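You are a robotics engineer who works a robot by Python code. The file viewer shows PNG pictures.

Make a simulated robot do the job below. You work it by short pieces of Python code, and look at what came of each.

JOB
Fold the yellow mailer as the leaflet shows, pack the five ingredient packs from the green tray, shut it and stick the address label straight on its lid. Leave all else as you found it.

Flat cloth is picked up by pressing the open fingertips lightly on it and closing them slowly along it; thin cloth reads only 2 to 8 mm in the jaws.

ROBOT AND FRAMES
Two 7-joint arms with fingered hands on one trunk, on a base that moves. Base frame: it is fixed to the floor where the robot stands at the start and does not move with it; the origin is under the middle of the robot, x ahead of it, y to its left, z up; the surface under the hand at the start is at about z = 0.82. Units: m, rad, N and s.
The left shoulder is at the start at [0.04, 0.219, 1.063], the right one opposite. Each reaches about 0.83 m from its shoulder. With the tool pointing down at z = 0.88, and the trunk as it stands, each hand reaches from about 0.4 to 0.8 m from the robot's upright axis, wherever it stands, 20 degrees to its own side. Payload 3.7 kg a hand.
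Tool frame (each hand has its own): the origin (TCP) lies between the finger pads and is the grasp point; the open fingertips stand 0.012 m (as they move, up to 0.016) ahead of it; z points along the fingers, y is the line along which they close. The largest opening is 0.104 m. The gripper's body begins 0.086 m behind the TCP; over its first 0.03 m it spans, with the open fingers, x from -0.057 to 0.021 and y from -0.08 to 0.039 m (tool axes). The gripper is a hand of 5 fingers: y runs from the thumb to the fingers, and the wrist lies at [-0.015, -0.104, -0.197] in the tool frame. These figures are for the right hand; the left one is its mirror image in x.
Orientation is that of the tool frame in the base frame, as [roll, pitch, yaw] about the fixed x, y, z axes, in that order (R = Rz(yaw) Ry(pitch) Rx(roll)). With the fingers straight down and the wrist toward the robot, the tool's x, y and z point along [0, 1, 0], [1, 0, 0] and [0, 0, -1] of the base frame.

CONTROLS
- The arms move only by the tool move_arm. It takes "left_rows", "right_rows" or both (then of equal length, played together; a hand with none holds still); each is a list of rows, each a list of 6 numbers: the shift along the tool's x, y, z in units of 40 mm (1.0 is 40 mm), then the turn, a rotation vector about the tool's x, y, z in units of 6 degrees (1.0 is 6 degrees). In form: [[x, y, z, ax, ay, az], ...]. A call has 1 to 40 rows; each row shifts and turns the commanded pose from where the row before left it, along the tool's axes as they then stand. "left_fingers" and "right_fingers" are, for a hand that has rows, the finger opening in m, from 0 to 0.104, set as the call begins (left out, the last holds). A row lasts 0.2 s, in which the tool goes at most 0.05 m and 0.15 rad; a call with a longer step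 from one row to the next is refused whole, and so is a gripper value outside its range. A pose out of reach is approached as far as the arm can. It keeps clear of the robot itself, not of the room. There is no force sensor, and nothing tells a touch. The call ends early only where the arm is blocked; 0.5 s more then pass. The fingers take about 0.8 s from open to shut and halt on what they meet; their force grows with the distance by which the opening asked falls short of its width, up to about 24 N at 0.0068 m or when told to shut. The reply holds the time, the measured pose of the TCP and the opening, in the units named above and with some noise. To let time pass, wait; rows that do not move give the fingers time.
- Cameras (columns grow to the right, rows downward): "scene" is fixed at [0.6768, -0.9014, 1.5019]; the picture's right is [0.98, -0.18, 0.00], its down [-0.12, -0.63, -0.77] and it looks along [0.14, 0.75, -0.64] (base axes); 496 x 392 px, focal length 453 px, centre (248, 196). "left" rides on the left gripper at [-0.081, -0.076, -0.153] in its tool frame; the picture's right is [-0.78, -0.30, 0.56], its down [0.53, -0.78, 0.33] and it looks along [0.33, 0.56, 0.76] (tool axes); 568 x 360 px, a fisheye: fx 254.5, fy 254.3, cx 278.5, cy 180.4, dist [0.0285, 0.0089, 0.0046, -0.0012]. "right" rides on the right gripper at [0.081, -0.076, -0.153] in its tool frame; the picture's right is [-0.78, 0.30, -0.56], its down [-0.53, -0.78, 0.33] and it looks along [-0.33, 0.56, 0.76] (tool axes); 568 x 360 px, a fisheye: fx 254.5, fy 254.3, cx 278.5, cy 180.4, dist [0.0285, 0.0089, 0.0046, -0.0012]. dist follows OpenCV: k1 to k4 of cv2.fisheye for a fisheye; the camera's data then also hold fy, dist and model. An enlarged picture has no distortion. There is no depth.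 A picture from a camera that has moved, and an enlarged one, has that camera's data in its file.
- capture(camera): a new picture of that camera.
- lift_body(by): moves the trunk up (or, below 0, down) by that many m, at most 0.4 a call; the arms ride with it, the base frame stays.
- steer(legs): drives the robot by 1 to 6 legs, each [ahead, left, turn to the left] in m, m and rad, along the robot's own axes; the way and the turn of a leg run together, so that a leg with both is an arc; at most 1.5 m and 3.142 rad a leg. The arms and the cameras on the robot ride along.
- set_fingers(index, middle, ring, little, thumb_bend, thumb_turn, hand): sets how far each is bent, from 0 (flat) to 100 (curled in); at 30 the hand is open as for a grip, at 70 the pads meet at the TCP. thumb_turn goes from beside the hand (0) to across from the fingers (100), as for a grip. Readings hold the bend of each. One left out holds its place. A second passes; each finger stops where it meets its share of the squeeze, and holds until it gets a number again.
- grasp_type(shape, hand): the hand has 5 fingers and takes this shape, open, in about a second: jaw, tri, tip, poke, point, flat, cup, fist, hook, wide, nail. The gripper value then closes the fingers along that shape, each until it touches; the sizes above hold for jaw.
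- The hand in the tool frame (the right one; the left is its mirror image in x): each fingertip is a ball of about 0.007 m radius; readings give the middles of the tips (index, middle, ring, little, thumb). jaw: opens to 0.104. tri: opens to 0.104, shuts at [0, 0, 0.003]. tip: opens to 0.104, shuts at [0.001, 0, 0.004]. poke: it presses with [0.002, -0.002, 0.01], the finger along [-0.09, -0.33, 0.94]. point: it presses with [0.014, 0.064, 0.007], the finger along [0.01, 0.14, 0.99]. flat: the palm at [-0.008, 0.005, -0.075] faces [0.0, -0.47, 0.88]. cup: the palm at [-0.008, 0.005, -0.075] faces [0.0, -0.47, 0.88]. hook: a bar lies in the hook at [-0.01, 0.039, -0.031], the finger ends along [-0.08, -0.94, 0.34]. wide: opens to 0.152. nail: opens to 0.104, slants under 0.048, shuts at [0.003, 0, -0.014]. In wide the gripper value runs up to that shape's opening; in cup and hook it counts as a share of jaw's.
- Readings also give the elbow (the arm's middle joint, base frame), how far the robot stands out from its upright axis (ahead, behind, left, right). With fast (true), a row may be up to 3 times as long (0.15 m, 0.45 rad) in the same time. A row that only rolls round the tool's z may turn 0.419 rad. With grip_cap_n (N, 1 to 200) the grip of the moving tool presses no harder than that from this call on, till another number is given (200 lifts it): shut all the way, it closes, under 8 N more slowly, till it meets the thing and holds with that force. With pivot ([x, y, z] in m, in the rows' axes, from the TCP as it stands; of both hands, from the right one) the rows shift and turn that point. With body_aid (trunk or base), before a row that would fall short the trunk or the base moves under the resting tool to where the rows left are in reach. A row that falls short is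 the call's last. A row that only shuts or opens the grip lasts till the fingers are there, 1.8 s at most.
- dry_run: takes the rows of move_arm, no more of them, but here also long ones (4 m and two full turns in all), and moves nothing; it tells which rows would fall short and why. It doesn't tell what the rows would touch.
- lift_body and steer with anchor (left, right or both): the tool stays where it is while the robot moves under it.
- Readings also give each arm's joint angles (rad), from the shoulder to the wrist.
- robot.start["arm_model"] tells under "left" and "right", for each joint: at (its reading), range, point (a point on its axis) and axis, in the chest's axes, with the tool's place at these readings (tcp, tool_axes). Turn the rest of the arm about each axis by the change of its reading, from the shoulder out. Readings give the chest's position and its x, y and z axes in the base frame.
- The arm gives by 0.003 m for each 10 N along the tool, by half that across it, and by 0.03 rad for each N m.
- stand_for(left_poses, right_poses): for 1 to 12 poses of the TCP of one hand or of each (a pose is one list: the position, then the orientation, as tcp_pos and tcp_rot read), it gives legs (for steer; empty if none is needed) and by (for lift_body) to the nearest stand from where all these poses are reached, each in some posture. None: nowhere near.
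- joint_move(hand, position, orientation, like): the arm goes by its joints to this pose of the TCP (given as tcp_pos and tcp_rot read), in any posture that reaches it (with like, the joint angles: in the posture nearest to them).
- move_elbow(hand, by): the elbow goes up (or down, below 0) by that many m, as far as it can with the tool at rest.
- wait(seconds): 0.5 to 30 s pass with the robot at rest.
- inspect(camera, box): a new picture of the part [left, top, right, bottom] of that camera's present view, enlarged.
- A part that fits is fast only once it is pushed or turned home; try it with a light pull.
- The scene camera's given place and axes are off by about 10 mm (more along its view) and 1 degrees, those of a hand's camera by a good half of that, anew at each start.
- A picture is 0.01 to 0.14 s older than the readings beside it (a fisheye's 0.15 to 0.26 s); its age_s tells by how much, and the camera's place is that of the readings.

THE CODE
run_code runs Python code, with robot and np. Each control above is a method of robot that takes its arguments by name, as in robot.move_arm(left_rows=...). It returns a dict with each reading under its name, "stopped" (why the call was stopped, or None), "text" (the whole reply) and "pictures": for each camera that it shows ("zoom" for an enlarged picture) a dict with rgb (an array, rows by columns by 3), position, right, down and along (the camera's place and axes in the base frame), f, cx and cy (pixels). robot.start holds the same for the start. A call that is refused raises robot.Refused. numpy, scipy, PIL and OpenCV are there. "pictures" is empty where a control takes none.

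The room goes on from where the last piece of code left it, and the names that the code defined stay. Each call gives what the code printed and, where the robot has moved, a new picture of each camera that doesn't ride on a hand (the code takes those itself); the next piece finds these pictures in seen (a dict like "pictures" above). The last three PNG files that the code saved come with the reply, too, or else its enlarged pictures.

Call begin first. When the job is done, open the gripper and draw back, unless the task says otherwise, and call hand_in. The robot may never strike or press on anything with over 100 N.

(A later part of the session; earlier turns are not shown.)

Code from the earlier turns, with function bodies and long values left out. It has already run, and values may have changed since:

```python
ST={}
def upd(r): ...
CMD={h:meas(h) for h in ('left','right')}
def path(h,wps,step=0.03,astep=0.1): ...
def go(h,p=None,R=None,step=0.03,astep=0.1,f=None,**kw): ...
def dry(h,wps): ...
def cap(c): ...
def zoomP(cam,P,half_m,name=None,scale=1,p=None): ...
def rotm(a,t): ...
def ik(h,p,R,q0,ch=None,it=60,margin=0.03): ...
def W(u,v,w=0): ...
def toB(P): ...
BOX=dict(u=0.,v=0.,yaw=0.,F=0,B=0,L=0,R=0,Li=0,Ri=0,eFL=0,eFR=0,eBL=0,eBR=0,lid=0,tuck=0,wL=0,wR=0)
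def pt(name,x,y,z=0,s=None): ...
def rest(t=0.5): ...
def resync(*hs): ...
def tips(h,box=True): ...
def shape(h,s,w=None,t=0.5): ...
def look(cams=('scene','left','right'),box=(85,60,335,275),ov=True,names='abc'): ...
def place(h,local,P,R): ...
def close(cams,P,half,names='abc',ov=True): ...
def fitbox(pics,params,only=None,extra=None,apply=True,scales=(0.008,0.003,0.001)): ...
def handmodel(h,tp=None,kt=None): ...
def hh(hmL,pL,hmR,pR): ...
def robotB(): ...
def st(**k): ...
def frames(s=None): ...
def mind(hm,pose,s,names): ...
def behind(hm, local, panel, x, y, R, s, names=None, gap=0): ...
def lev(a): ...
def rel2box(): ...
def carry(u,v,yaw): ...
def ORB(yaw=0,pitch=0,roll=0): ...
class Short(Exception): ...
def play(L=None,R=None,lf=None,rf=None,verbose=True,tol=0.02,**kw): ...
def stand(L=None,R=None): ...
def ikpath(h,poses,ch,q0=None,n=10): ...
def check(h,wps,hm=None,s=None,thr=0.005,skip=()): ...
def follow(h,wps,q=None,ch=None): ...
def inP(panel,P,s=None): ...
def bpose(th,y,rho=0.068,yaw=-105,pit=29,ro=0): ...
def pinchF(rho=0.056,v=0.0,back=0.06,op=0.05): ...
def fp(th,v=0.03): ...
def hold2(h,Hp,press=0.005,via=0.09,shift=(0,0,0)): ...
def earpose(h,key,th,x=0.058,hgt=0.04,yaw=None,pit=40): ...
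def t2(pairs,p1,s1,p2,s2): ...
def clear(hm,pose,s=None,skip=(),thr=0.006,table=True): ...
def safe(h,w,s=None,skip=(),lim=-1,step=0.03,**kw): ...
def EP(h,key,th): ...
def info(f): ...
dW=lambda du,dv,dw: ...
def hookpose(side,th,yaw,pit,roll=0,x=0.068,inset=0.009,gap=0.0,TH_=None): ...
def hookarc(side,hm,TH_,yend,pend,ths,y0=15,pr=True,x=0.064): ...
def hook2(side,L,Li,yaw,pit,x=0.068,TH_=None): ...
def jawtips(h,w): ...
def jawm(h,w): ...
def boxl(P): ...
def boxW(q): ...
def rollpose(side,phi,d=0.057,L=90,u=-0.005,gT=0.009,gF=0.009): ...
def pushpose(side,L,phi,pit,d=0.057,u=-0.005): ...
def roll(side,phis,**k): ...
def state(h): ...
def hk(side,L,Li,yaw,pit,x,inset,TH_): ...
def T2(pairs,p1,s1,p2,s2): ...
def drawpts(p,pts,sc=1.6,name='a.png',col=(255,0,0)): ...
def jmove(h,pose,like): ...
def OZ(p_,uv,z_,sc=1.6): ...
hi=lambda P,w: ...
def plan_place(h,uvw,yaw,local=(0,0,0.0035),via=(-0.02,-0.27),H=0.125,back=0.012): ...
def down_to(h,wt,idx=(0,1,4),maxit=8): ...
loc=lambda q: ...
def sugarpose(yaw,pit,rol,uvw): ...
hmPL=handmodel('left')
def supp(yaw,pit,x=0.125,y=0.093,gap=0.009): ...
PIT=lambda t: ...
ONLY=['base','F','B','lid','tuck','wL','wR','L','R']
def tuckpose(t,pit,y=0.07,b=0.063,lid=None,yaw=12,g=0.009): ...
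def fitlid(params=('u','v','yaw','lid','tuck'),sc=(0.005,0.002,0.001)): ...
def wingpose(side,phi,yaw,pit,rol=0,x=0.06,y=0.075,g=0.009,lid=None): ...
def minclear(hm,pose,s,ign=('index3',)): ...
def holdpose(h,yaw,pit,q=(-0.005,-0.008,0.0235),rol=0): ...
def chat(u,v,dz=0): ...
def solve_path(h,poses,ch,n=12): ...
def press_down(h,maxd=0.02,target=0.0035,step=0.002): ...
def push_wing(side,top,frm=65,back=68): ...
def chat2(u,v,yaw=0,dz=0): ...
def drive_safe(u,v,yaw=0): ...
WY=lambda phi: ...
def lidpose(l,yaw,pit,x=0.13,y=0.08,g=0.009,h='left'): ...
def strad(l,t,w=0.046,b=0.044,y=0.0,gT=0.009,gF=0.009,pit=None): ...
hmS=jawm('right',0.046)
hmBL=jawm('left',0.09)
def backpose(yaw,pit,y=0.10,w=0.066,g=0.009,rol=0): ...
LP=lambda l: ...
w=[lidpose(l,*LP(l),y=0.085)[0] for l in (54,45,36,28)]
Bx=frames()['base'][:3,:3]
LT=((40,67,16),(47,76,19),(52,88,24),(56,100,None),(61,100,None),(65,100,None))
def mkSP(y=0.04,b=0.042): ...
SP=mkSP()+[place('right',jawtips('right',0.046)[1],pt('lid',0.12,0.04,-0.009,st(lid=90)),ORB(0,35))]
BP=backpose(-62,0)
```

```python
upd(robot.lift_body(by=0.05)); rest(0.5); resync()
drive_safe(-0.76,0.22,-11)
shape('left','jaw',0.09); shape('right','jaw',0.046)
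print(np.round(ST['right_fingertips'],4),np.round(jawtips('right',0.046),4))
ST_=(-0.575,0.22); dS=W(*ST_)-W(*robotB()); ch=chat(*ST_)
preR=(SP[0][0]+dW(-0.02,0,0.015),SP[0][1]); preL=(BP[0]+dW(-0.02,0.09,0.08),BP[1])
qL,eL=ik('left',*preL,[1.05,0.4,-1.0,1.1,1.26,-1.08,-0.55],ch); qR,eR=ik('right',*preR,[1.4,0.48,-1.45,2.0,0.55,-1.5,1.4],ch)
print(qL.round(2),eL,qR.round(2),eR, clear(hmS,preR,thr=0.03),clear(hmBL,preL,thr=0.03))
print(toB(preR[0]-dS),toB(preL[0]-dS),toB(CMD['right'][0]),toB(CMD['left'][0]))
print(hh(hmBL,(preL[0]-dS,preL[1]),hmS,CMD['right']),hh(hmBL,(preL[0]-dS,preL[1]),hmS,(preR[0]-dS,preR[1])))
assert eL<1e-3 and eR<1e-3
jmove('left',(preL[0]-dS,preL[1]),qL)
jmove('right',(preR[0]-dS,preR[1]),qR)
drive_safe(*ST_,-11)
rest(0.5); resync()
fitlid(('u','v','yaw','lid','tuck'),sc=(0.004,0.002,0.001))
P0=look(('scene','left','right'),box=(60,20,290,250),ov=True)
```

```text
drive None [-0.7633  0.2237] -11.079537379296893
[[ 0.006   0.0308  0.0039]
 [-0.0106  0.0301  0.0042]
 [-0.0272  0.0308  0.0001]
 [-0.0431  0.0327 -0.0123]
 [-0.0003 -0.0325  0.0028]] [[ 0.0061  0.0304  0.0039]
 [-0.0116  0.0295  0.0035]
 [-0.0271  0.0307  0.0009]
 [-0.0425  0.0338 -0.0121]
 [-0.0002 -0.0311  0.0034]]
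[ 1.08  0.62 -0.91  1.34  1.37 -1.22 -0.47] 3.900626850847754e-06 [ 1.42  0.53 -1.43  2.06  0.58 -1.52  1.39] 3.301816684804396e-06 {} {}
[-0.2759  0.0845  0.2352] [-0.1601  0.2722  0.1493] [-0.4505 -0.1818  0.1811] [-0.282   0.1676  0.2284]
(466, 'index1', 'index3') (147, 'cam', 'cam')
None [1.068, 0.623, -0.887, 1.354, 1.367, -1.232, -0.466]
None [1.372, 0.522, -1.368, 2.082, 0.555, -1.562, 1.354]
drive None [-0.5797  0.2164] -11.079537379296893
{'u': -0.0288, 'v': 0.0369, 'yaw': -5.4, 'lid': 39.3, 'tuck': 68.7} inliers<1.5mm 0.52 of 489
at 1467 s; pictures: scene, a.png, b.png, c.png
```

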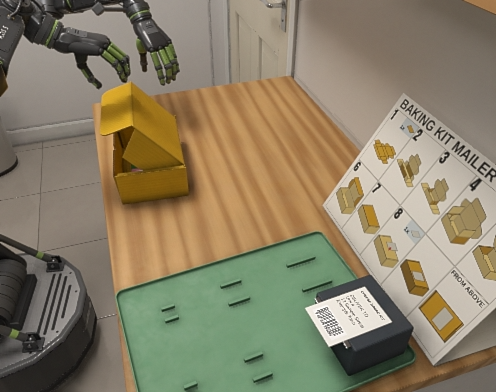

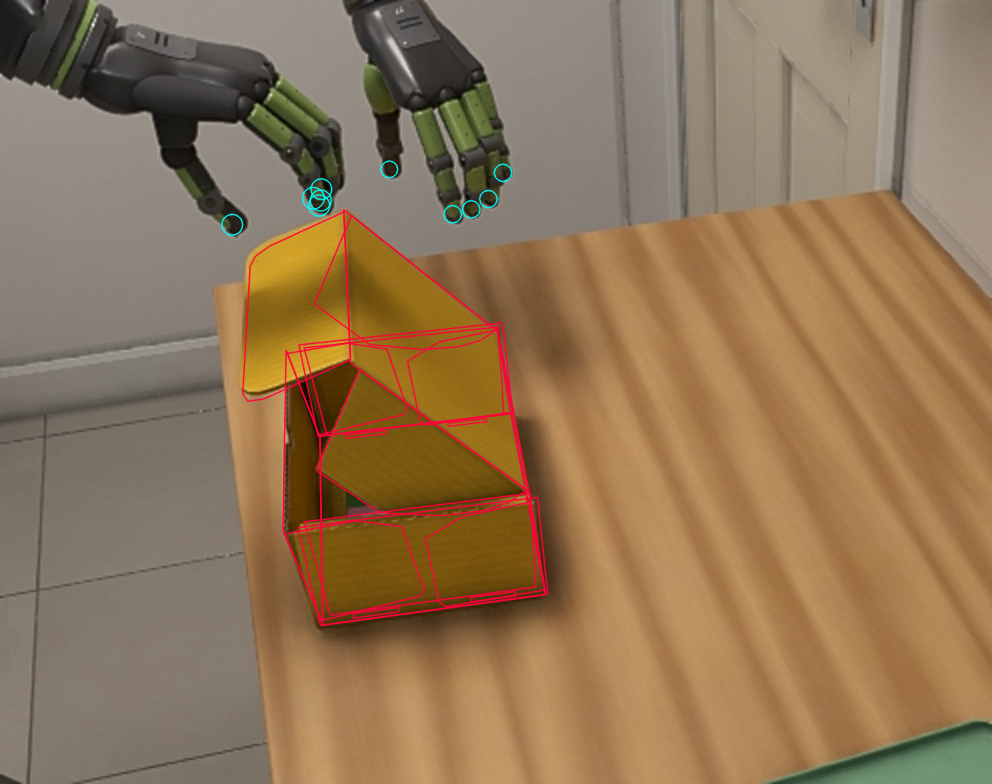

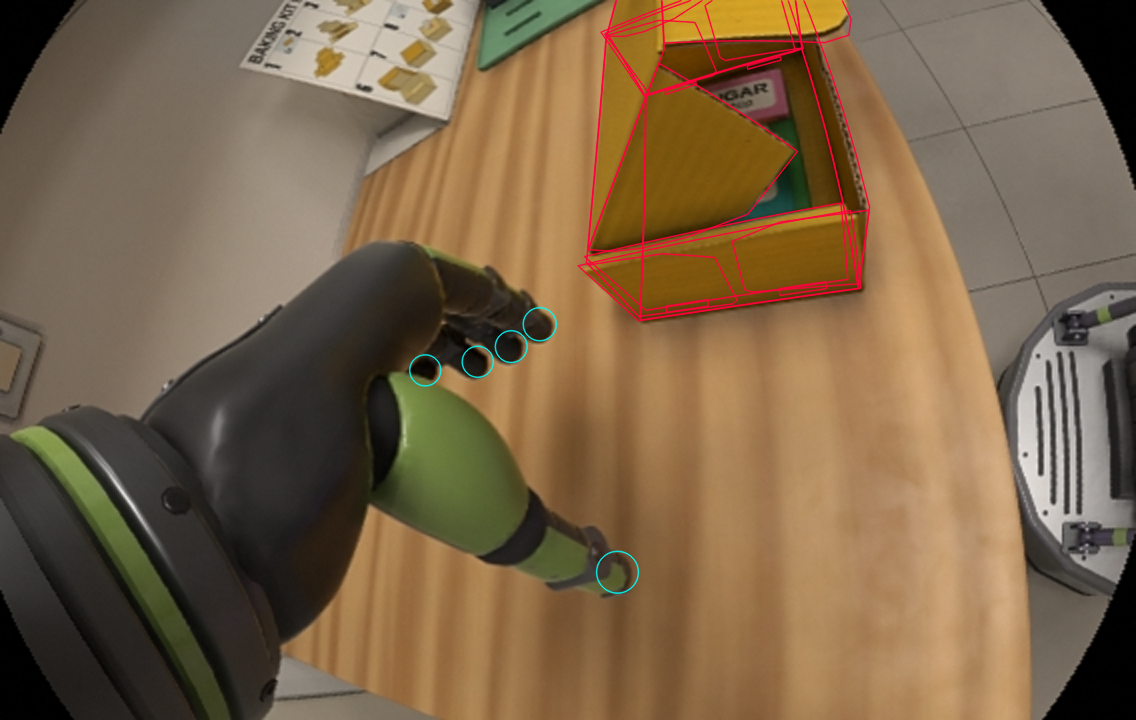

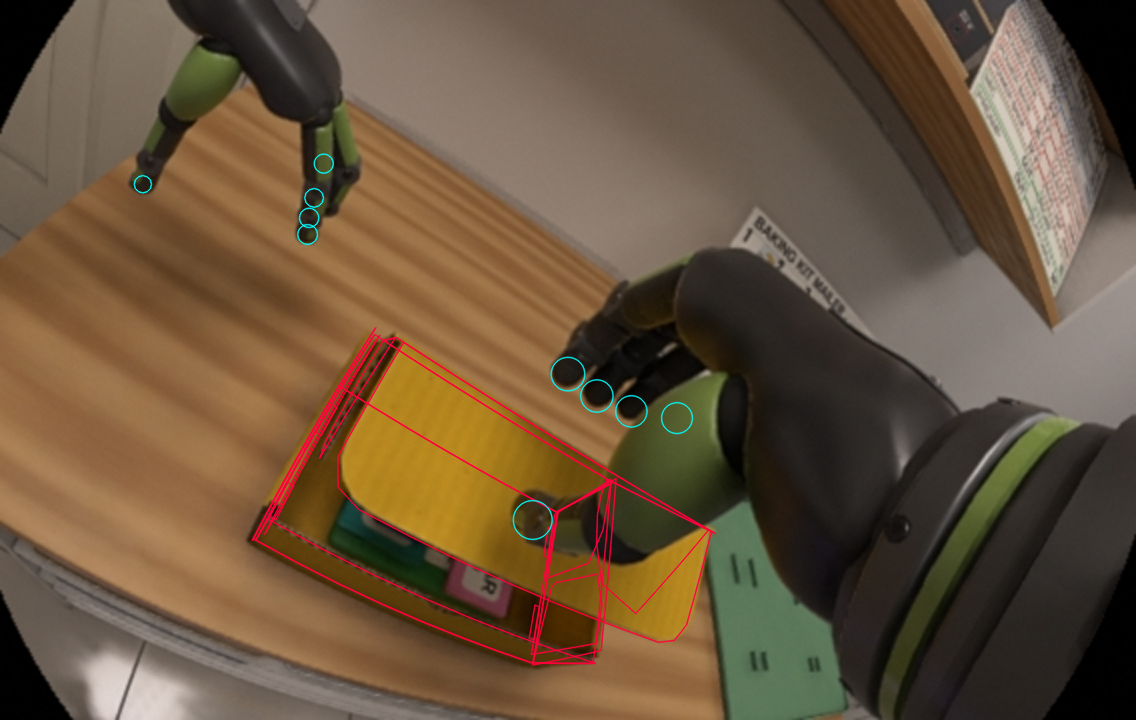

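```python
BOX.update(u=-0.0293,tuck=66.5)
hmBL=handmodel('left'); JL=np.array(ST['left_fingertips']); hmS=handmodel('right')
BP=backpose(-62,-2,y=0.098,g=0.0092)
safe('left',[(BP[0]+Bx[:,0]*0.012+[0,0,0.05],BP[1]),(BP[0]+Bx[:,0]*0.008,BP[1]),BP],step=0.015)
LT=((39,66,15),(43,71,17),(47,77,19),(52,88,24))
SP=mkSP(); print(dry('right',SP)[:22])
play(R=path('right',SP[:1],step=0.015),verbose=False)
play(R=path('right',SP[1:],step=0.004,astep=0.04)); rest(0.6)
BOX.update(lid=52,tuck=88); fitlid(('u','v','yaw','lid','tuck'),sc=(0.005,0.002,0.001))
print(inP('tuck',W(*tips('right')[4])),inP('lid',W(*tips('right')[1])),boxl(W(*tips('left')[0])))
P0=look(('scene','left','right'),box=(90,70,230,210),ov=True)
```

```text
near: {'index2-B': 1.0, 'index3-B': 0.8, 'index2-lid': 1.5, 'index3-lid': 2.3}
left pos [0.6895 0.2168 0.8948] err mm [ 0.  -1.6  0.7] rot err deg [ 0.  -0.1 -0.2] w 0.0925
every row is in reach

right pos [0.5722 0.1079 0.9805] err mm [ 0.8 -1.5 -0.4] rot err deg [0.3 0.3 0.2] w 0.046
{'u': -0.0289, 'v': 0.0365, 'yaw': -5.3, 'lid': 53.2, 'tuck': 83.2} inliers<1.5mm 0.57 of 402
[ 0.0403  0.0389 -0.0084] [ 0.1289  0.0283 -0.0134] [0.0833 0.0964 0.0667]
at 1475 s; pictures: scene, a.png, b.png, c.png
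```

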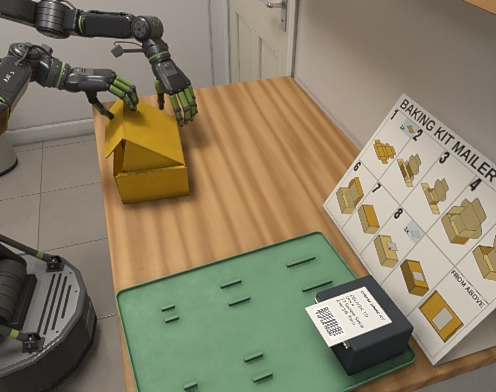

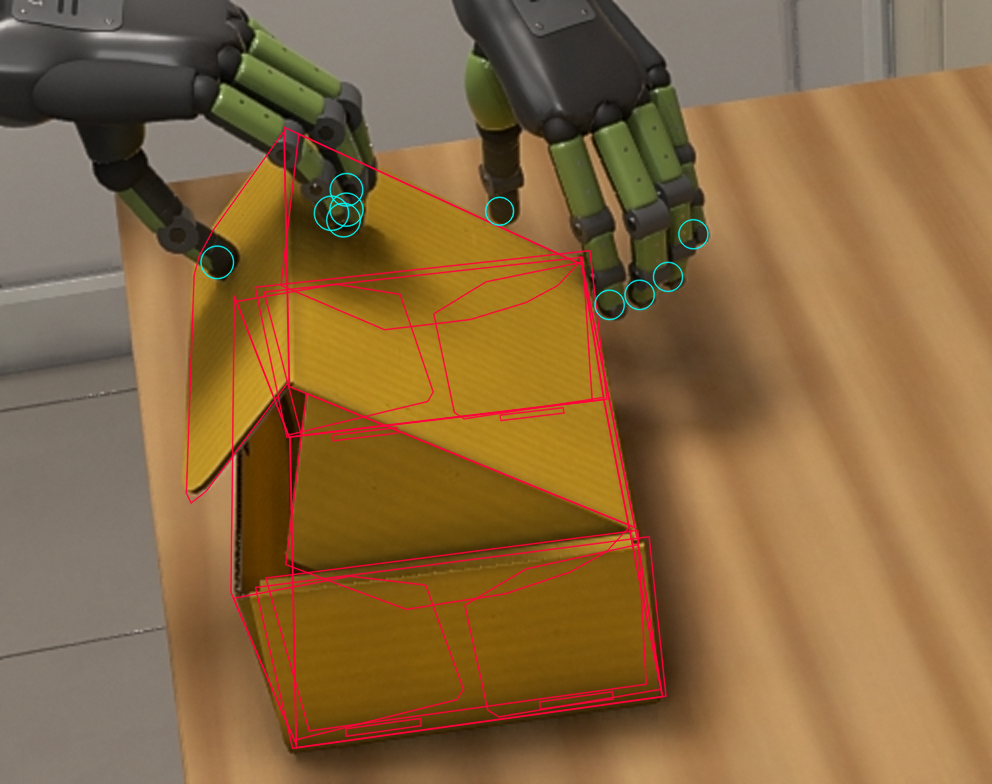

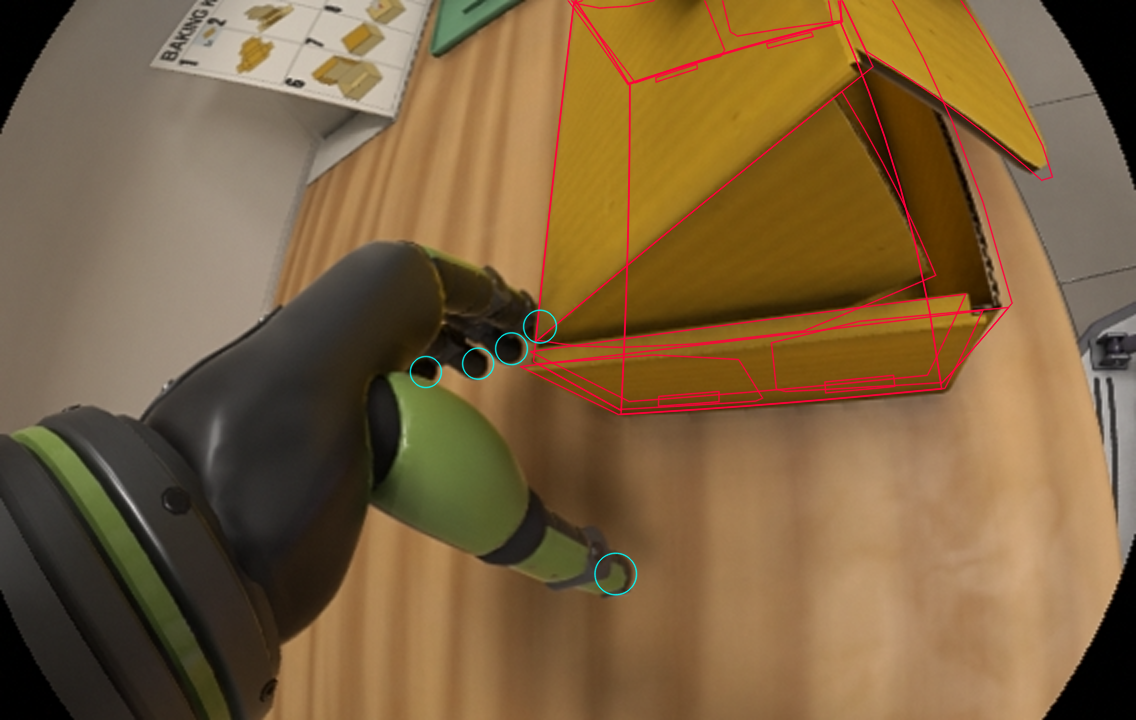

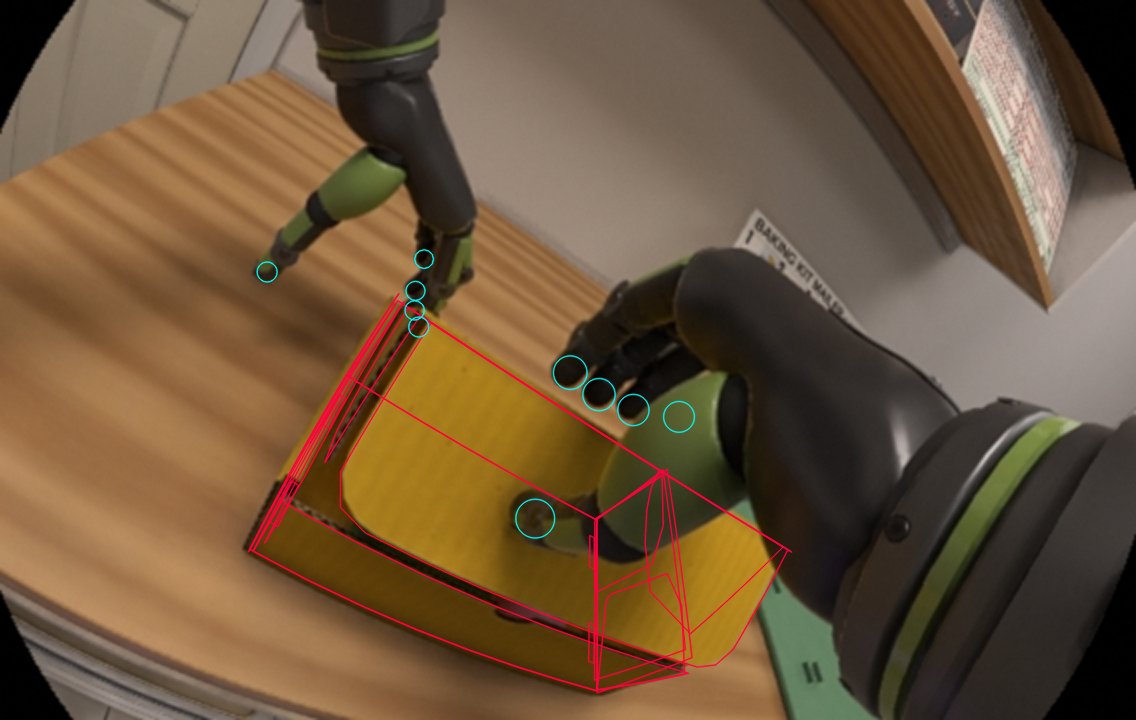

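```python
def sp(l,t,pit): return strad(l,t,y=0.04,b=0.0405,gT=0.0084,pit=pit)[0]
w=[sp(53,90,24.5),sp(53.5,95,25),sp(54,99,25.5)]
print(clear(hmS,w[-1],st(lid=54,tuck=99)))
play(R=path('right',w,step=0.003,astep=0.04)); rest(0.6)
BOX.update(lid=54,tuck=98); fitlid(('u','v','yaw','lid','tuck'),sc=(0.004,0.002,0.001))
print(inP('tuck',W(*tips('right')[4])),inP('lid',W(*tips('right')[1])),boxl(W(*tips('left')[0])),boxl(pt('tuck',0.075,0,0)))
Z=close(('left',),boxW((-0.075,0.10,0.10)),0.06,names='a',ov=False)
Z=close(('scene',),boxW((-0.075,-0.10,0.10)),0.06,names='b',ov=False)
P0=look(('right',),ov=True,names='c')
```

```text
{'middle3-lid': 1.8, 'ring3-lid': 4.5, 'index3-lid': 2.6, 'thumb3-tuck': -0.3}
right pos [0.5768 0.1089 0.9731] err mm [-0.5 -0.1  2. ] rot err deg [0.2 0.3 0.1] w 0.0461
{'u': -0.0249, 'v': 0.0368, 'yaw': -4.9, 'lid': 56.2, 'tuck': 90.3} inliers<1.5mm 0.53 of 382
[ 0.0339  0.0395 -0.0096] [ 0.1237  0.0288 -0.0148] [0.0806 0.0954 0.0666] [-0.0936  0.      0.0961]
at 1478 s; pictures: scene, a.png, b.png, c.png
```

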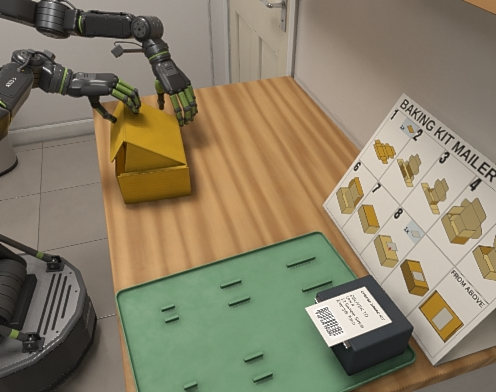

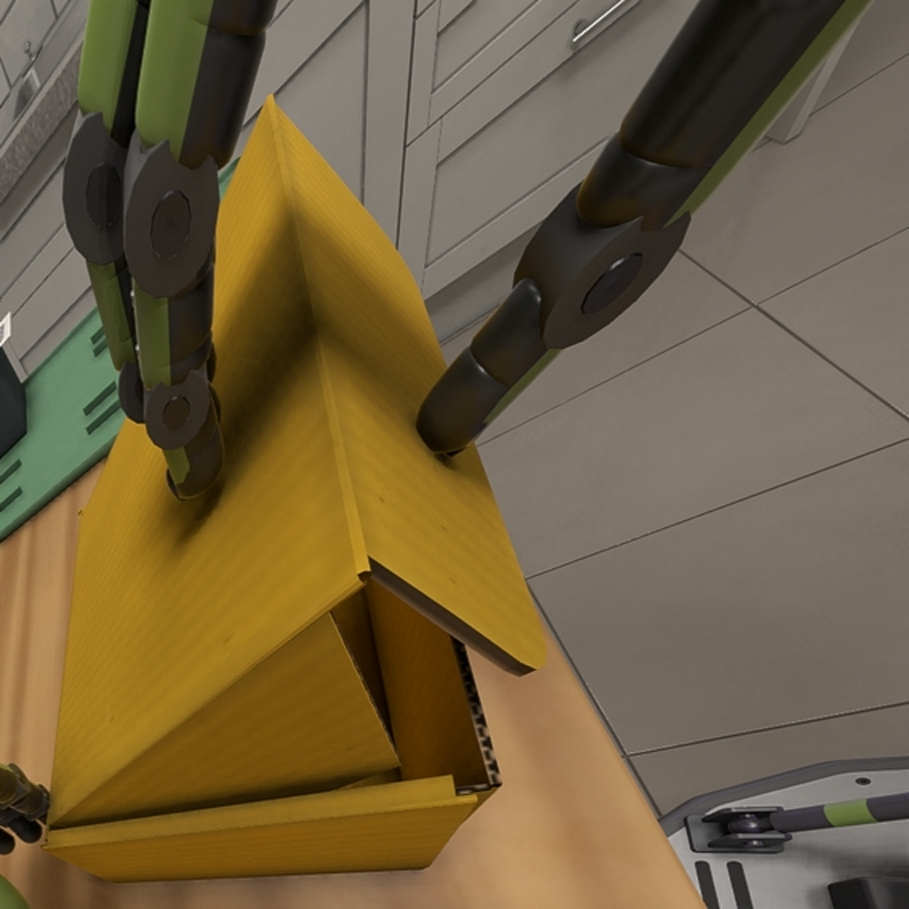

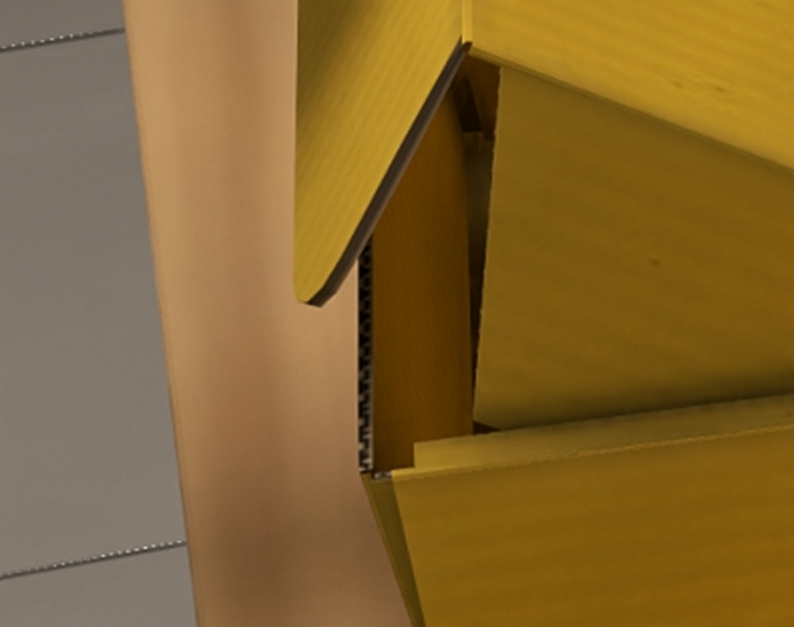

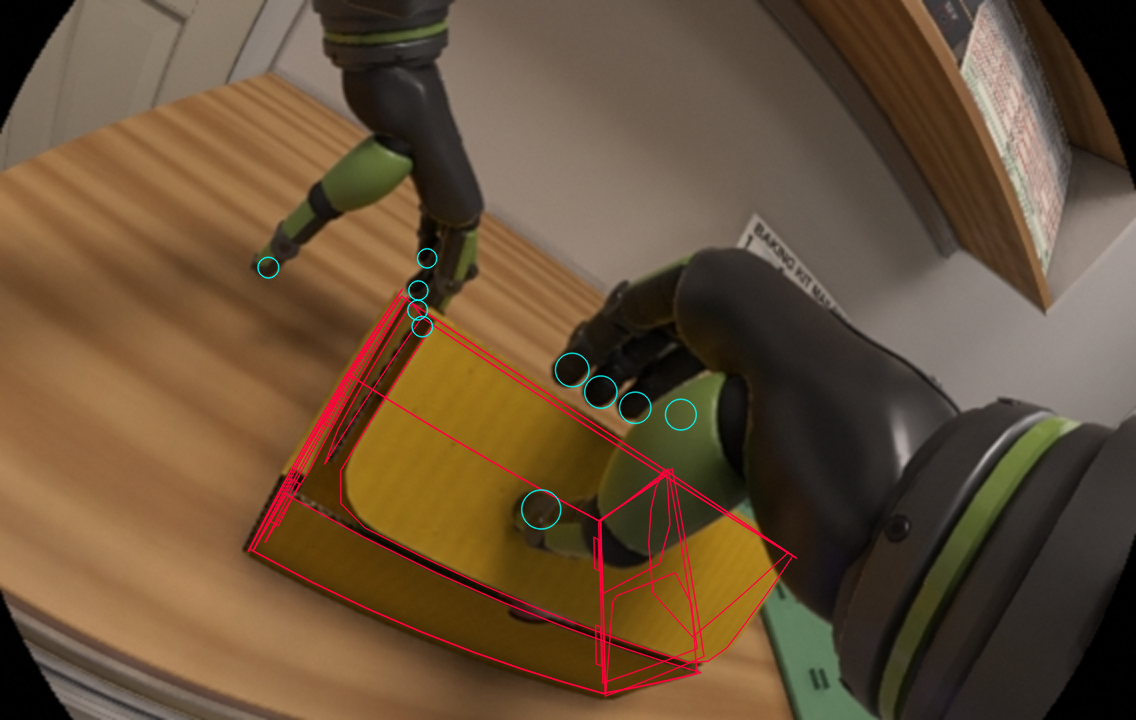

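```python
def fitZ(params=('u','yaw','lid','tuck'),sc=(0.003,0.0015,0.0008)):
    pics=[cap('left'),cap('scene'),cap('right'),zoomP('scene',boxW((-0.02,-0.05,0.09)),0.13),zoomP('left',boxW((-0.04,0.09,0.10)),0.06)]
    fitbox(pics,list(params),only=ONLY,scales=sc)
def info():
    print('thumb',inP('tuck',W(*tips('right')[4])).round(4),'mid',inP('lid',W(*tips('right')[1])).round(4),'tip',boxl(pt('tuck',0.075,0,0)).round(4),'Ftop',boxl(pt('F',0.082,0,0)).round(4))
def nudge(dl,dt,dp=0,step=0.002):
    b=inP('tuck',W(*tips('right')[4]))[0]; l,t=BOX['lid'],BOX['tuck']
    d=pt('tuck',b,0.04,-0.009,st(lid=l+dl,tuck=t+dt))-pt('tuck',b,0.04,-0.009)
    P,R=CMD['right']; TH=np.array(ST['right_fingertips'][4]); Pt=P+R@TH+d
    R2=rotm(frames()['base'][:3,1],np.radians(-dp))@R
    go('right',Pt-R2@TH,R2,step=step,astep=0.03,verbose=False); rest(0.5); BOX.update(lid=l+dl,tuck=t+dt)
fitZ(); info()
nudge(-0.5,4.5); fitZ(); info()
nudge(0,4); fitZ(); info()
Z=close(('left',),boxW((-0.075,0.10,0.10)),0.05,names='a',ov=False)
Z=close(('scene',),boxW((-0.075,-0.10,0.10)),0.05,names='b',ov=True)
P0=look(('right',),ov=False,names='c')
```

```text
{'u': -0.0246, 'yaw': -5.3, 'lid': 56.1, 'tuck': 89.4} inliers<1.5mm 0.54 of 594
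thumb [ 0.0347  0.0389 -0.0095] mid [ 0.1242  0.0286 -0.0142] tip [-0.0945 -0.      0.0971] Ftop [-0.0879  0.      0.0812]
{'u': -0.0243, 'yaw': -5.3, 'lid': 56.1, 'tuck': 93.2} inliers<1.5mm 0.54 of 590
thumb [ 0.0364  0.0372 -0.0079] mid [ 0.121   0.0276 -0.0132] tip [-0.0902 -0.      0.0946] Ftop [-0.0879  0.      0.0812]
{'u': -0.0237, 'yaw': -5.3, 'lid': 55.5, 'tuck': 96.6} inliers<1.5mm 0.53 of 602
thumb [ 0.0375  0.0368 -0.0085] mid [ 0.1199  0.027  -0.012 ] tip [-0.0861 -0.      0.0943] Ftop [-0.0879 -0.      0.0812]
at 1480 s; pictures: scene, a.png, b.png, c.png
```

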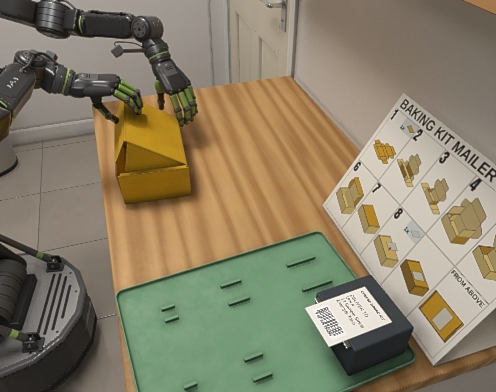

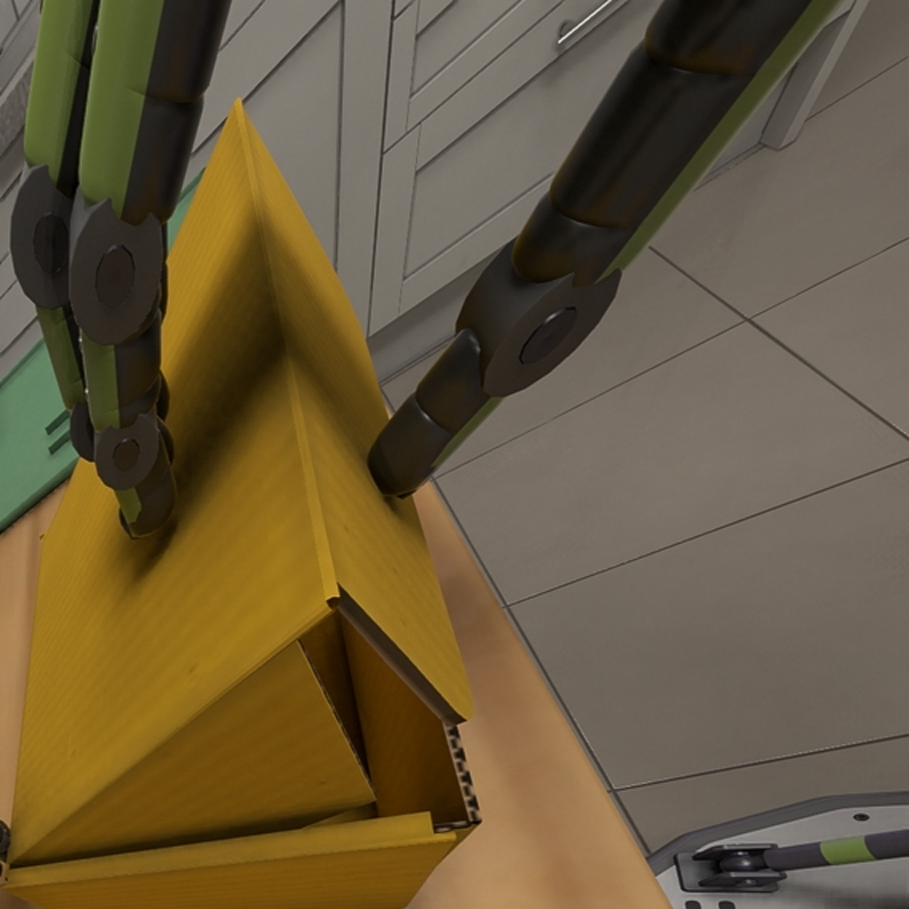

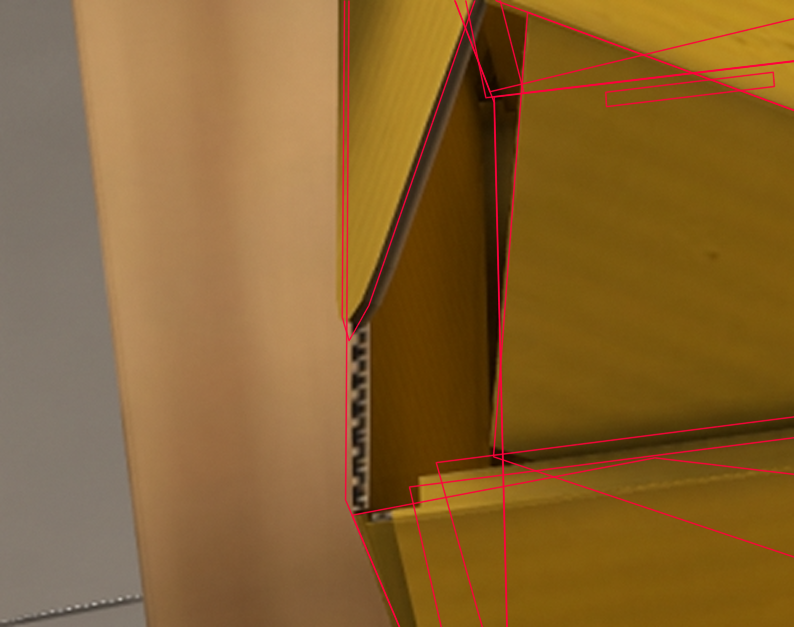

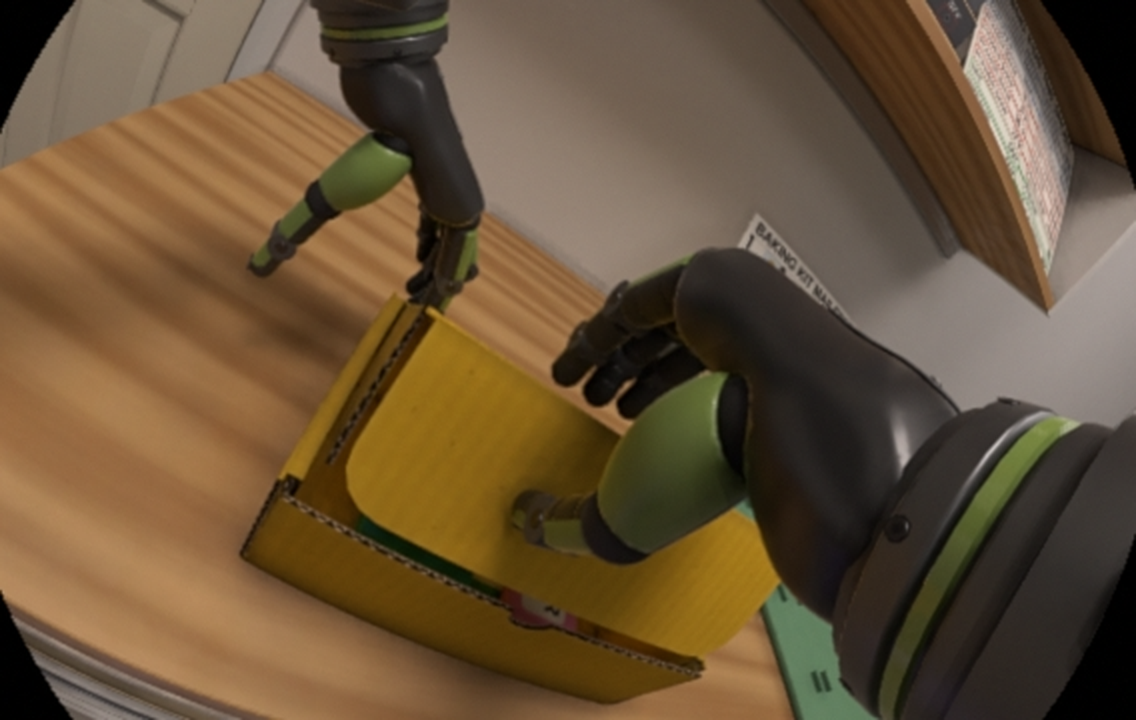

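```python
nudge(0.5,4); fitZ(); info()
nudge(2.0,0.5,dp=1); fitZ(); info()
Z=close(('left',),boxW((-0.08,0.10,0.09)),0.035,names='a',ov=False)
Z=close(('scene',),boxW((-0.08,-0.10,0.09)),0.04,names='b',ov=False)
P0=look(('right',),ov=False,names='c')
```

```text
{'u': -0.0234, 'yaw': -5.3, 'lid': 56.2, 'tuck': 100.6} inliers<1.5mm 0.43 of 704
thumb [ 0.0366  0.0379 -0.0081] mid [ 0.1161  0.0277 -0.0131] tip [-0.0814  0.      0.0903] Ftop [-0.0879  0.      0.0812]
{'u': -0.0236, 'yaw': -5.3, 'lid': 58.3, 'tuck': 101.0} inliers<1.5mm 0.43 of 706
thumb [ 0.0368  0.0384 -0.0088] mid [ 0.1154  0.0283 -0.0121] tip [-0.0811  0.      0.0844] Ftop [-0.0879 -0.      0.0812]
at 1483 s; pictures: scene, a.png, b.png, c.png
```

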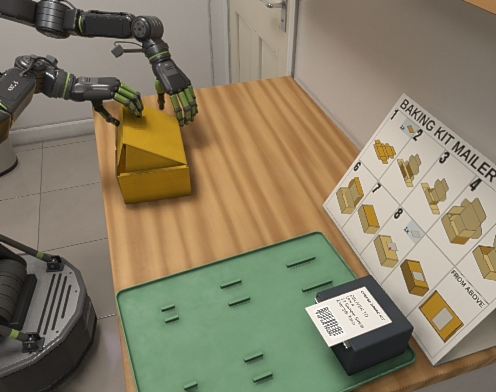

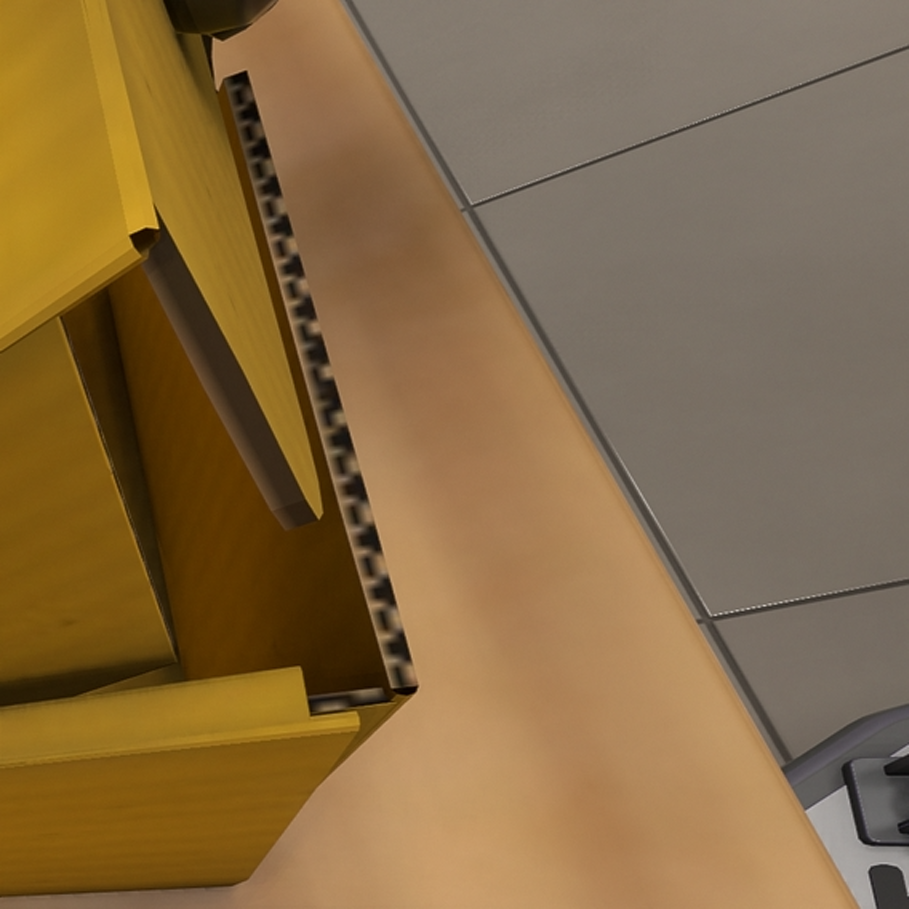

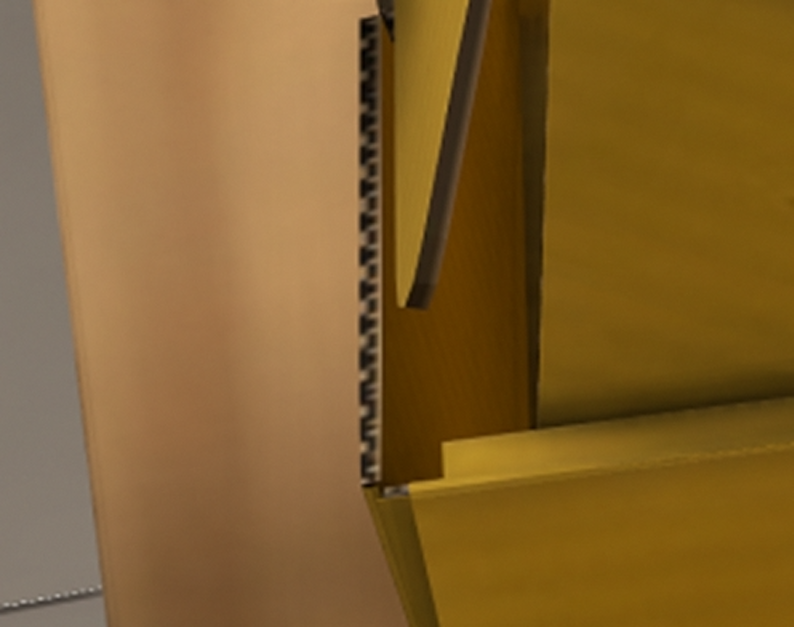

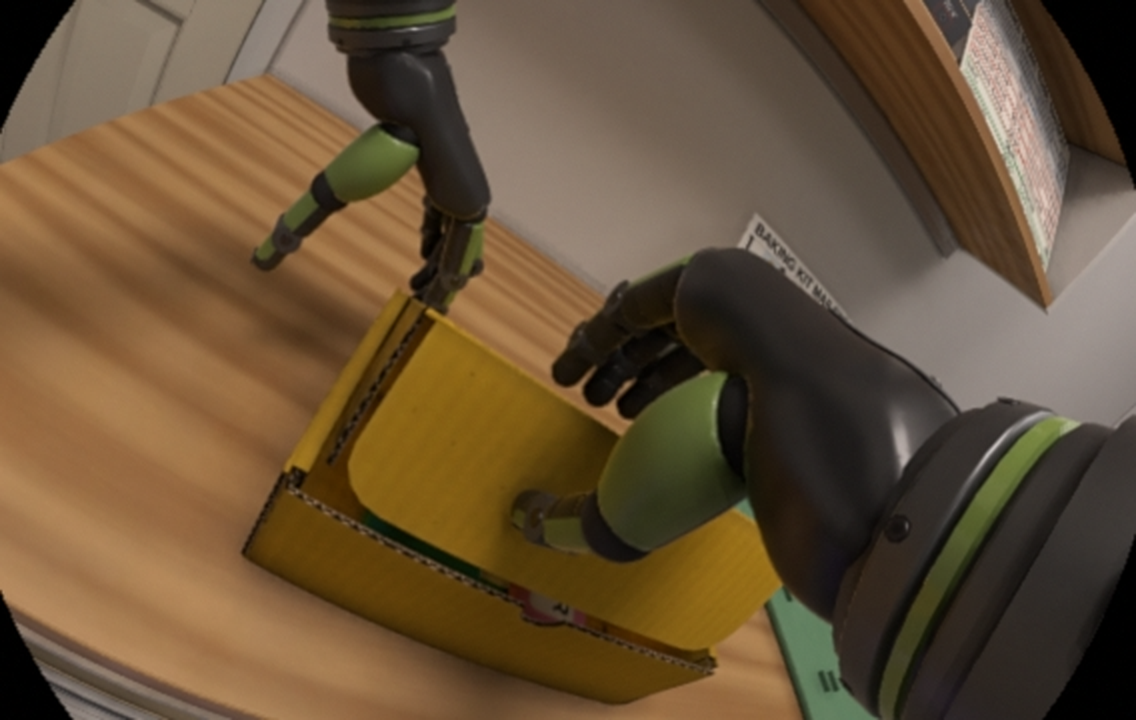

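```python
nudge(3.0,0,dp=1.5); fitZ(); info()
Z=close(('scene',),boxW((-0.08,-0.10,0.09)),0.04,names='c',ov=False)
nudge(3.0,-0.5,dp=2); nudge(3.0,-1,dp=2); fitZ(); info()
Z=close(('left',),boxW((-0.07,0.08,0.10)),0.05,names='a',ov=False)
Z=close(('scene',),boxW((-0.06,-0.06,0.09)),0.08,names='b',ov=True)
```

```text
{'u': -0.0231, 'yaw': -5.2, 'lid': 61.8, 'tuck': 99.8} inliers<1.5mm 0.46 of 674
thumb [ 0.0364  0.0406 -0.0082] mid [ 0.1149  0.0306 -0.0105] tip [-0.0825  0.      0.0755] Ftop [-0.0879 -0.      0.0812]
{'u': -0.0231, 'yaw': -5.4, 'lid': 68.4, 'tuck': 99.0} inliers<1.5mm 0.34 of 585
thumb [ 0.0337  0.0383 -0.0075] mid [ 0.1131  0.0284 -0.0117] tip [-0.0817 -0.      0.0578] Ftop [-0.0879  0.      0.0812]
at 1488 s; pictures: scene, c.png, a.png, b.png
```

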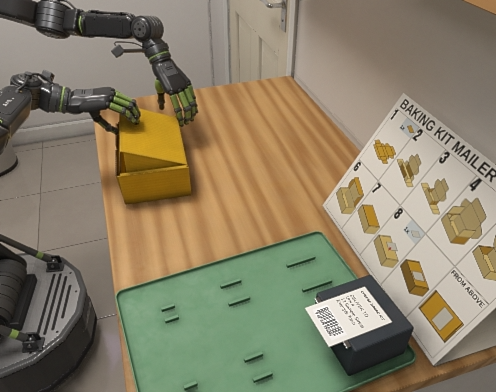

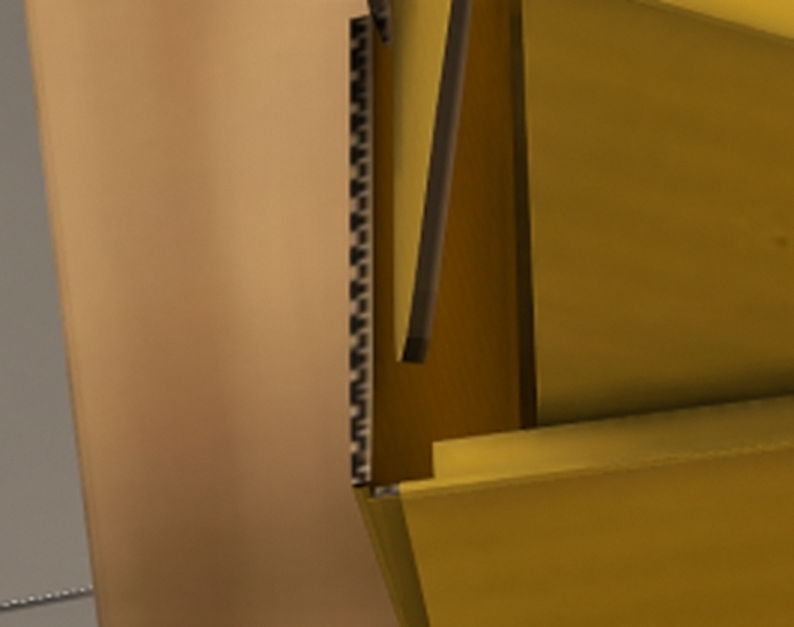

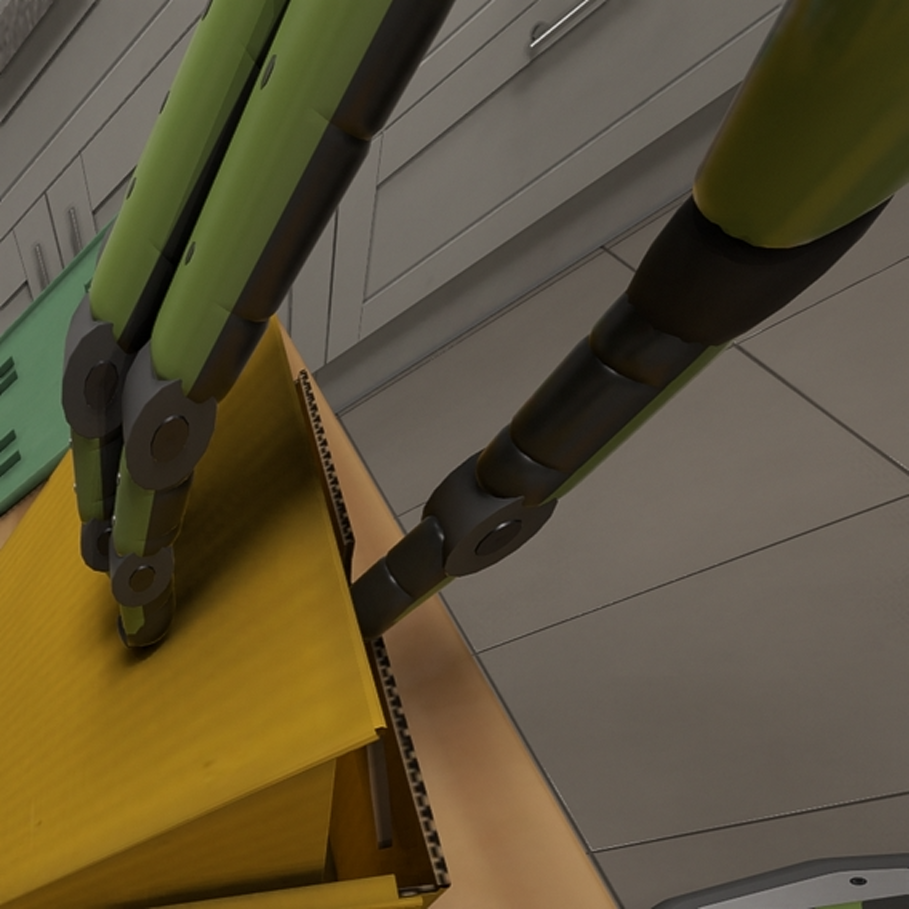

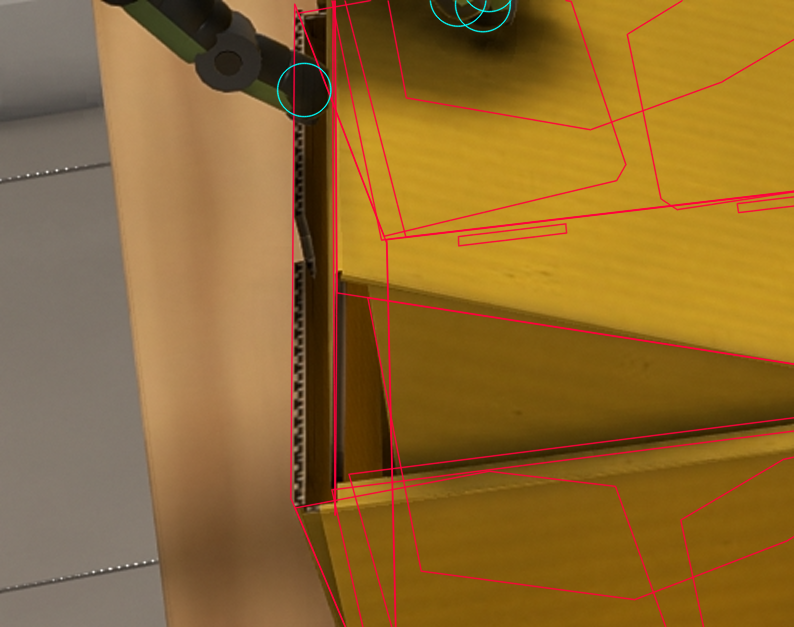

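```python
print({k:v for k,v in ST.items() if 'right' in k and 'bend' in k})
P,R=CMD['right']; MT=np.array(ST['right_fingertips'][1]); Pm=P+R@MT-frames()['lid'][:3,2]*(-0.003)
print(inP('lid',Pm))
R2=ORB(0,17)
go('right',Pm-R2@MT,R2,step=0.003,astep=0.03); rest(0.5)
BOX['tuck']=90; fitZ(('lid','tuck'),sc=(0.006,0.003,0.001)); info()
upd(robot.set_fingers(thumb_bend=30,hand='right')); rest(0.5)
print(np.round(ST['right_fingertips'],4)); print([boxl(W(*t)).round(4) for t in tips('right')])
Z=close(('left',),boxW((-0.07,0.08,0.10)),0.05,names='a',ov=False)
Z=close(('scene',),boxW((-0.04,-0.03,0.09)),0.11,names='b',ov=True)
```

```text
{'right_bend': [52.0, 52.0, 52.0, 52.0, 53.0, 100.0]}
[ 0.113   0.0287 -0.0073]
right pos [0.5731 0.1083 0.9461] err mm [ 1.5 -0.7  1.8] rot err deg [-0.1 -0.1  0.1] w 0.0454
{'lid': 68.7, 'tuck': 97.5} inliers<1.5mm 0.27 of 613
thumb [ 0.0229  0.0382 -0.0145] mid [ 0.1117  0.028  -0.0102] tip [-0.0835 -0.      0.0571] Ftop [-0.0879  0.      0.0812]
[[ 0.006   0.0308  0.0039]
 [-0.0109  0.0303  0.004 ]
 [-0.0272  0.0308  0.0001]
 [-0.0431  0.0327 -0.0123]
 [-0.0047 -0.0589  0.0011]]
[array([-0.0289,  0.0449,  0.1281]), array([-0.0293,  0.028 ,  0.1279]), array([-0.0299,  0.0117,  0.1318]), array([-0.0317, -0.0042,  0.1442]), array([-0.1154,  0.0339,  0.1045])]
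at 1492 s; pictures: scene, a.png, b.png
```

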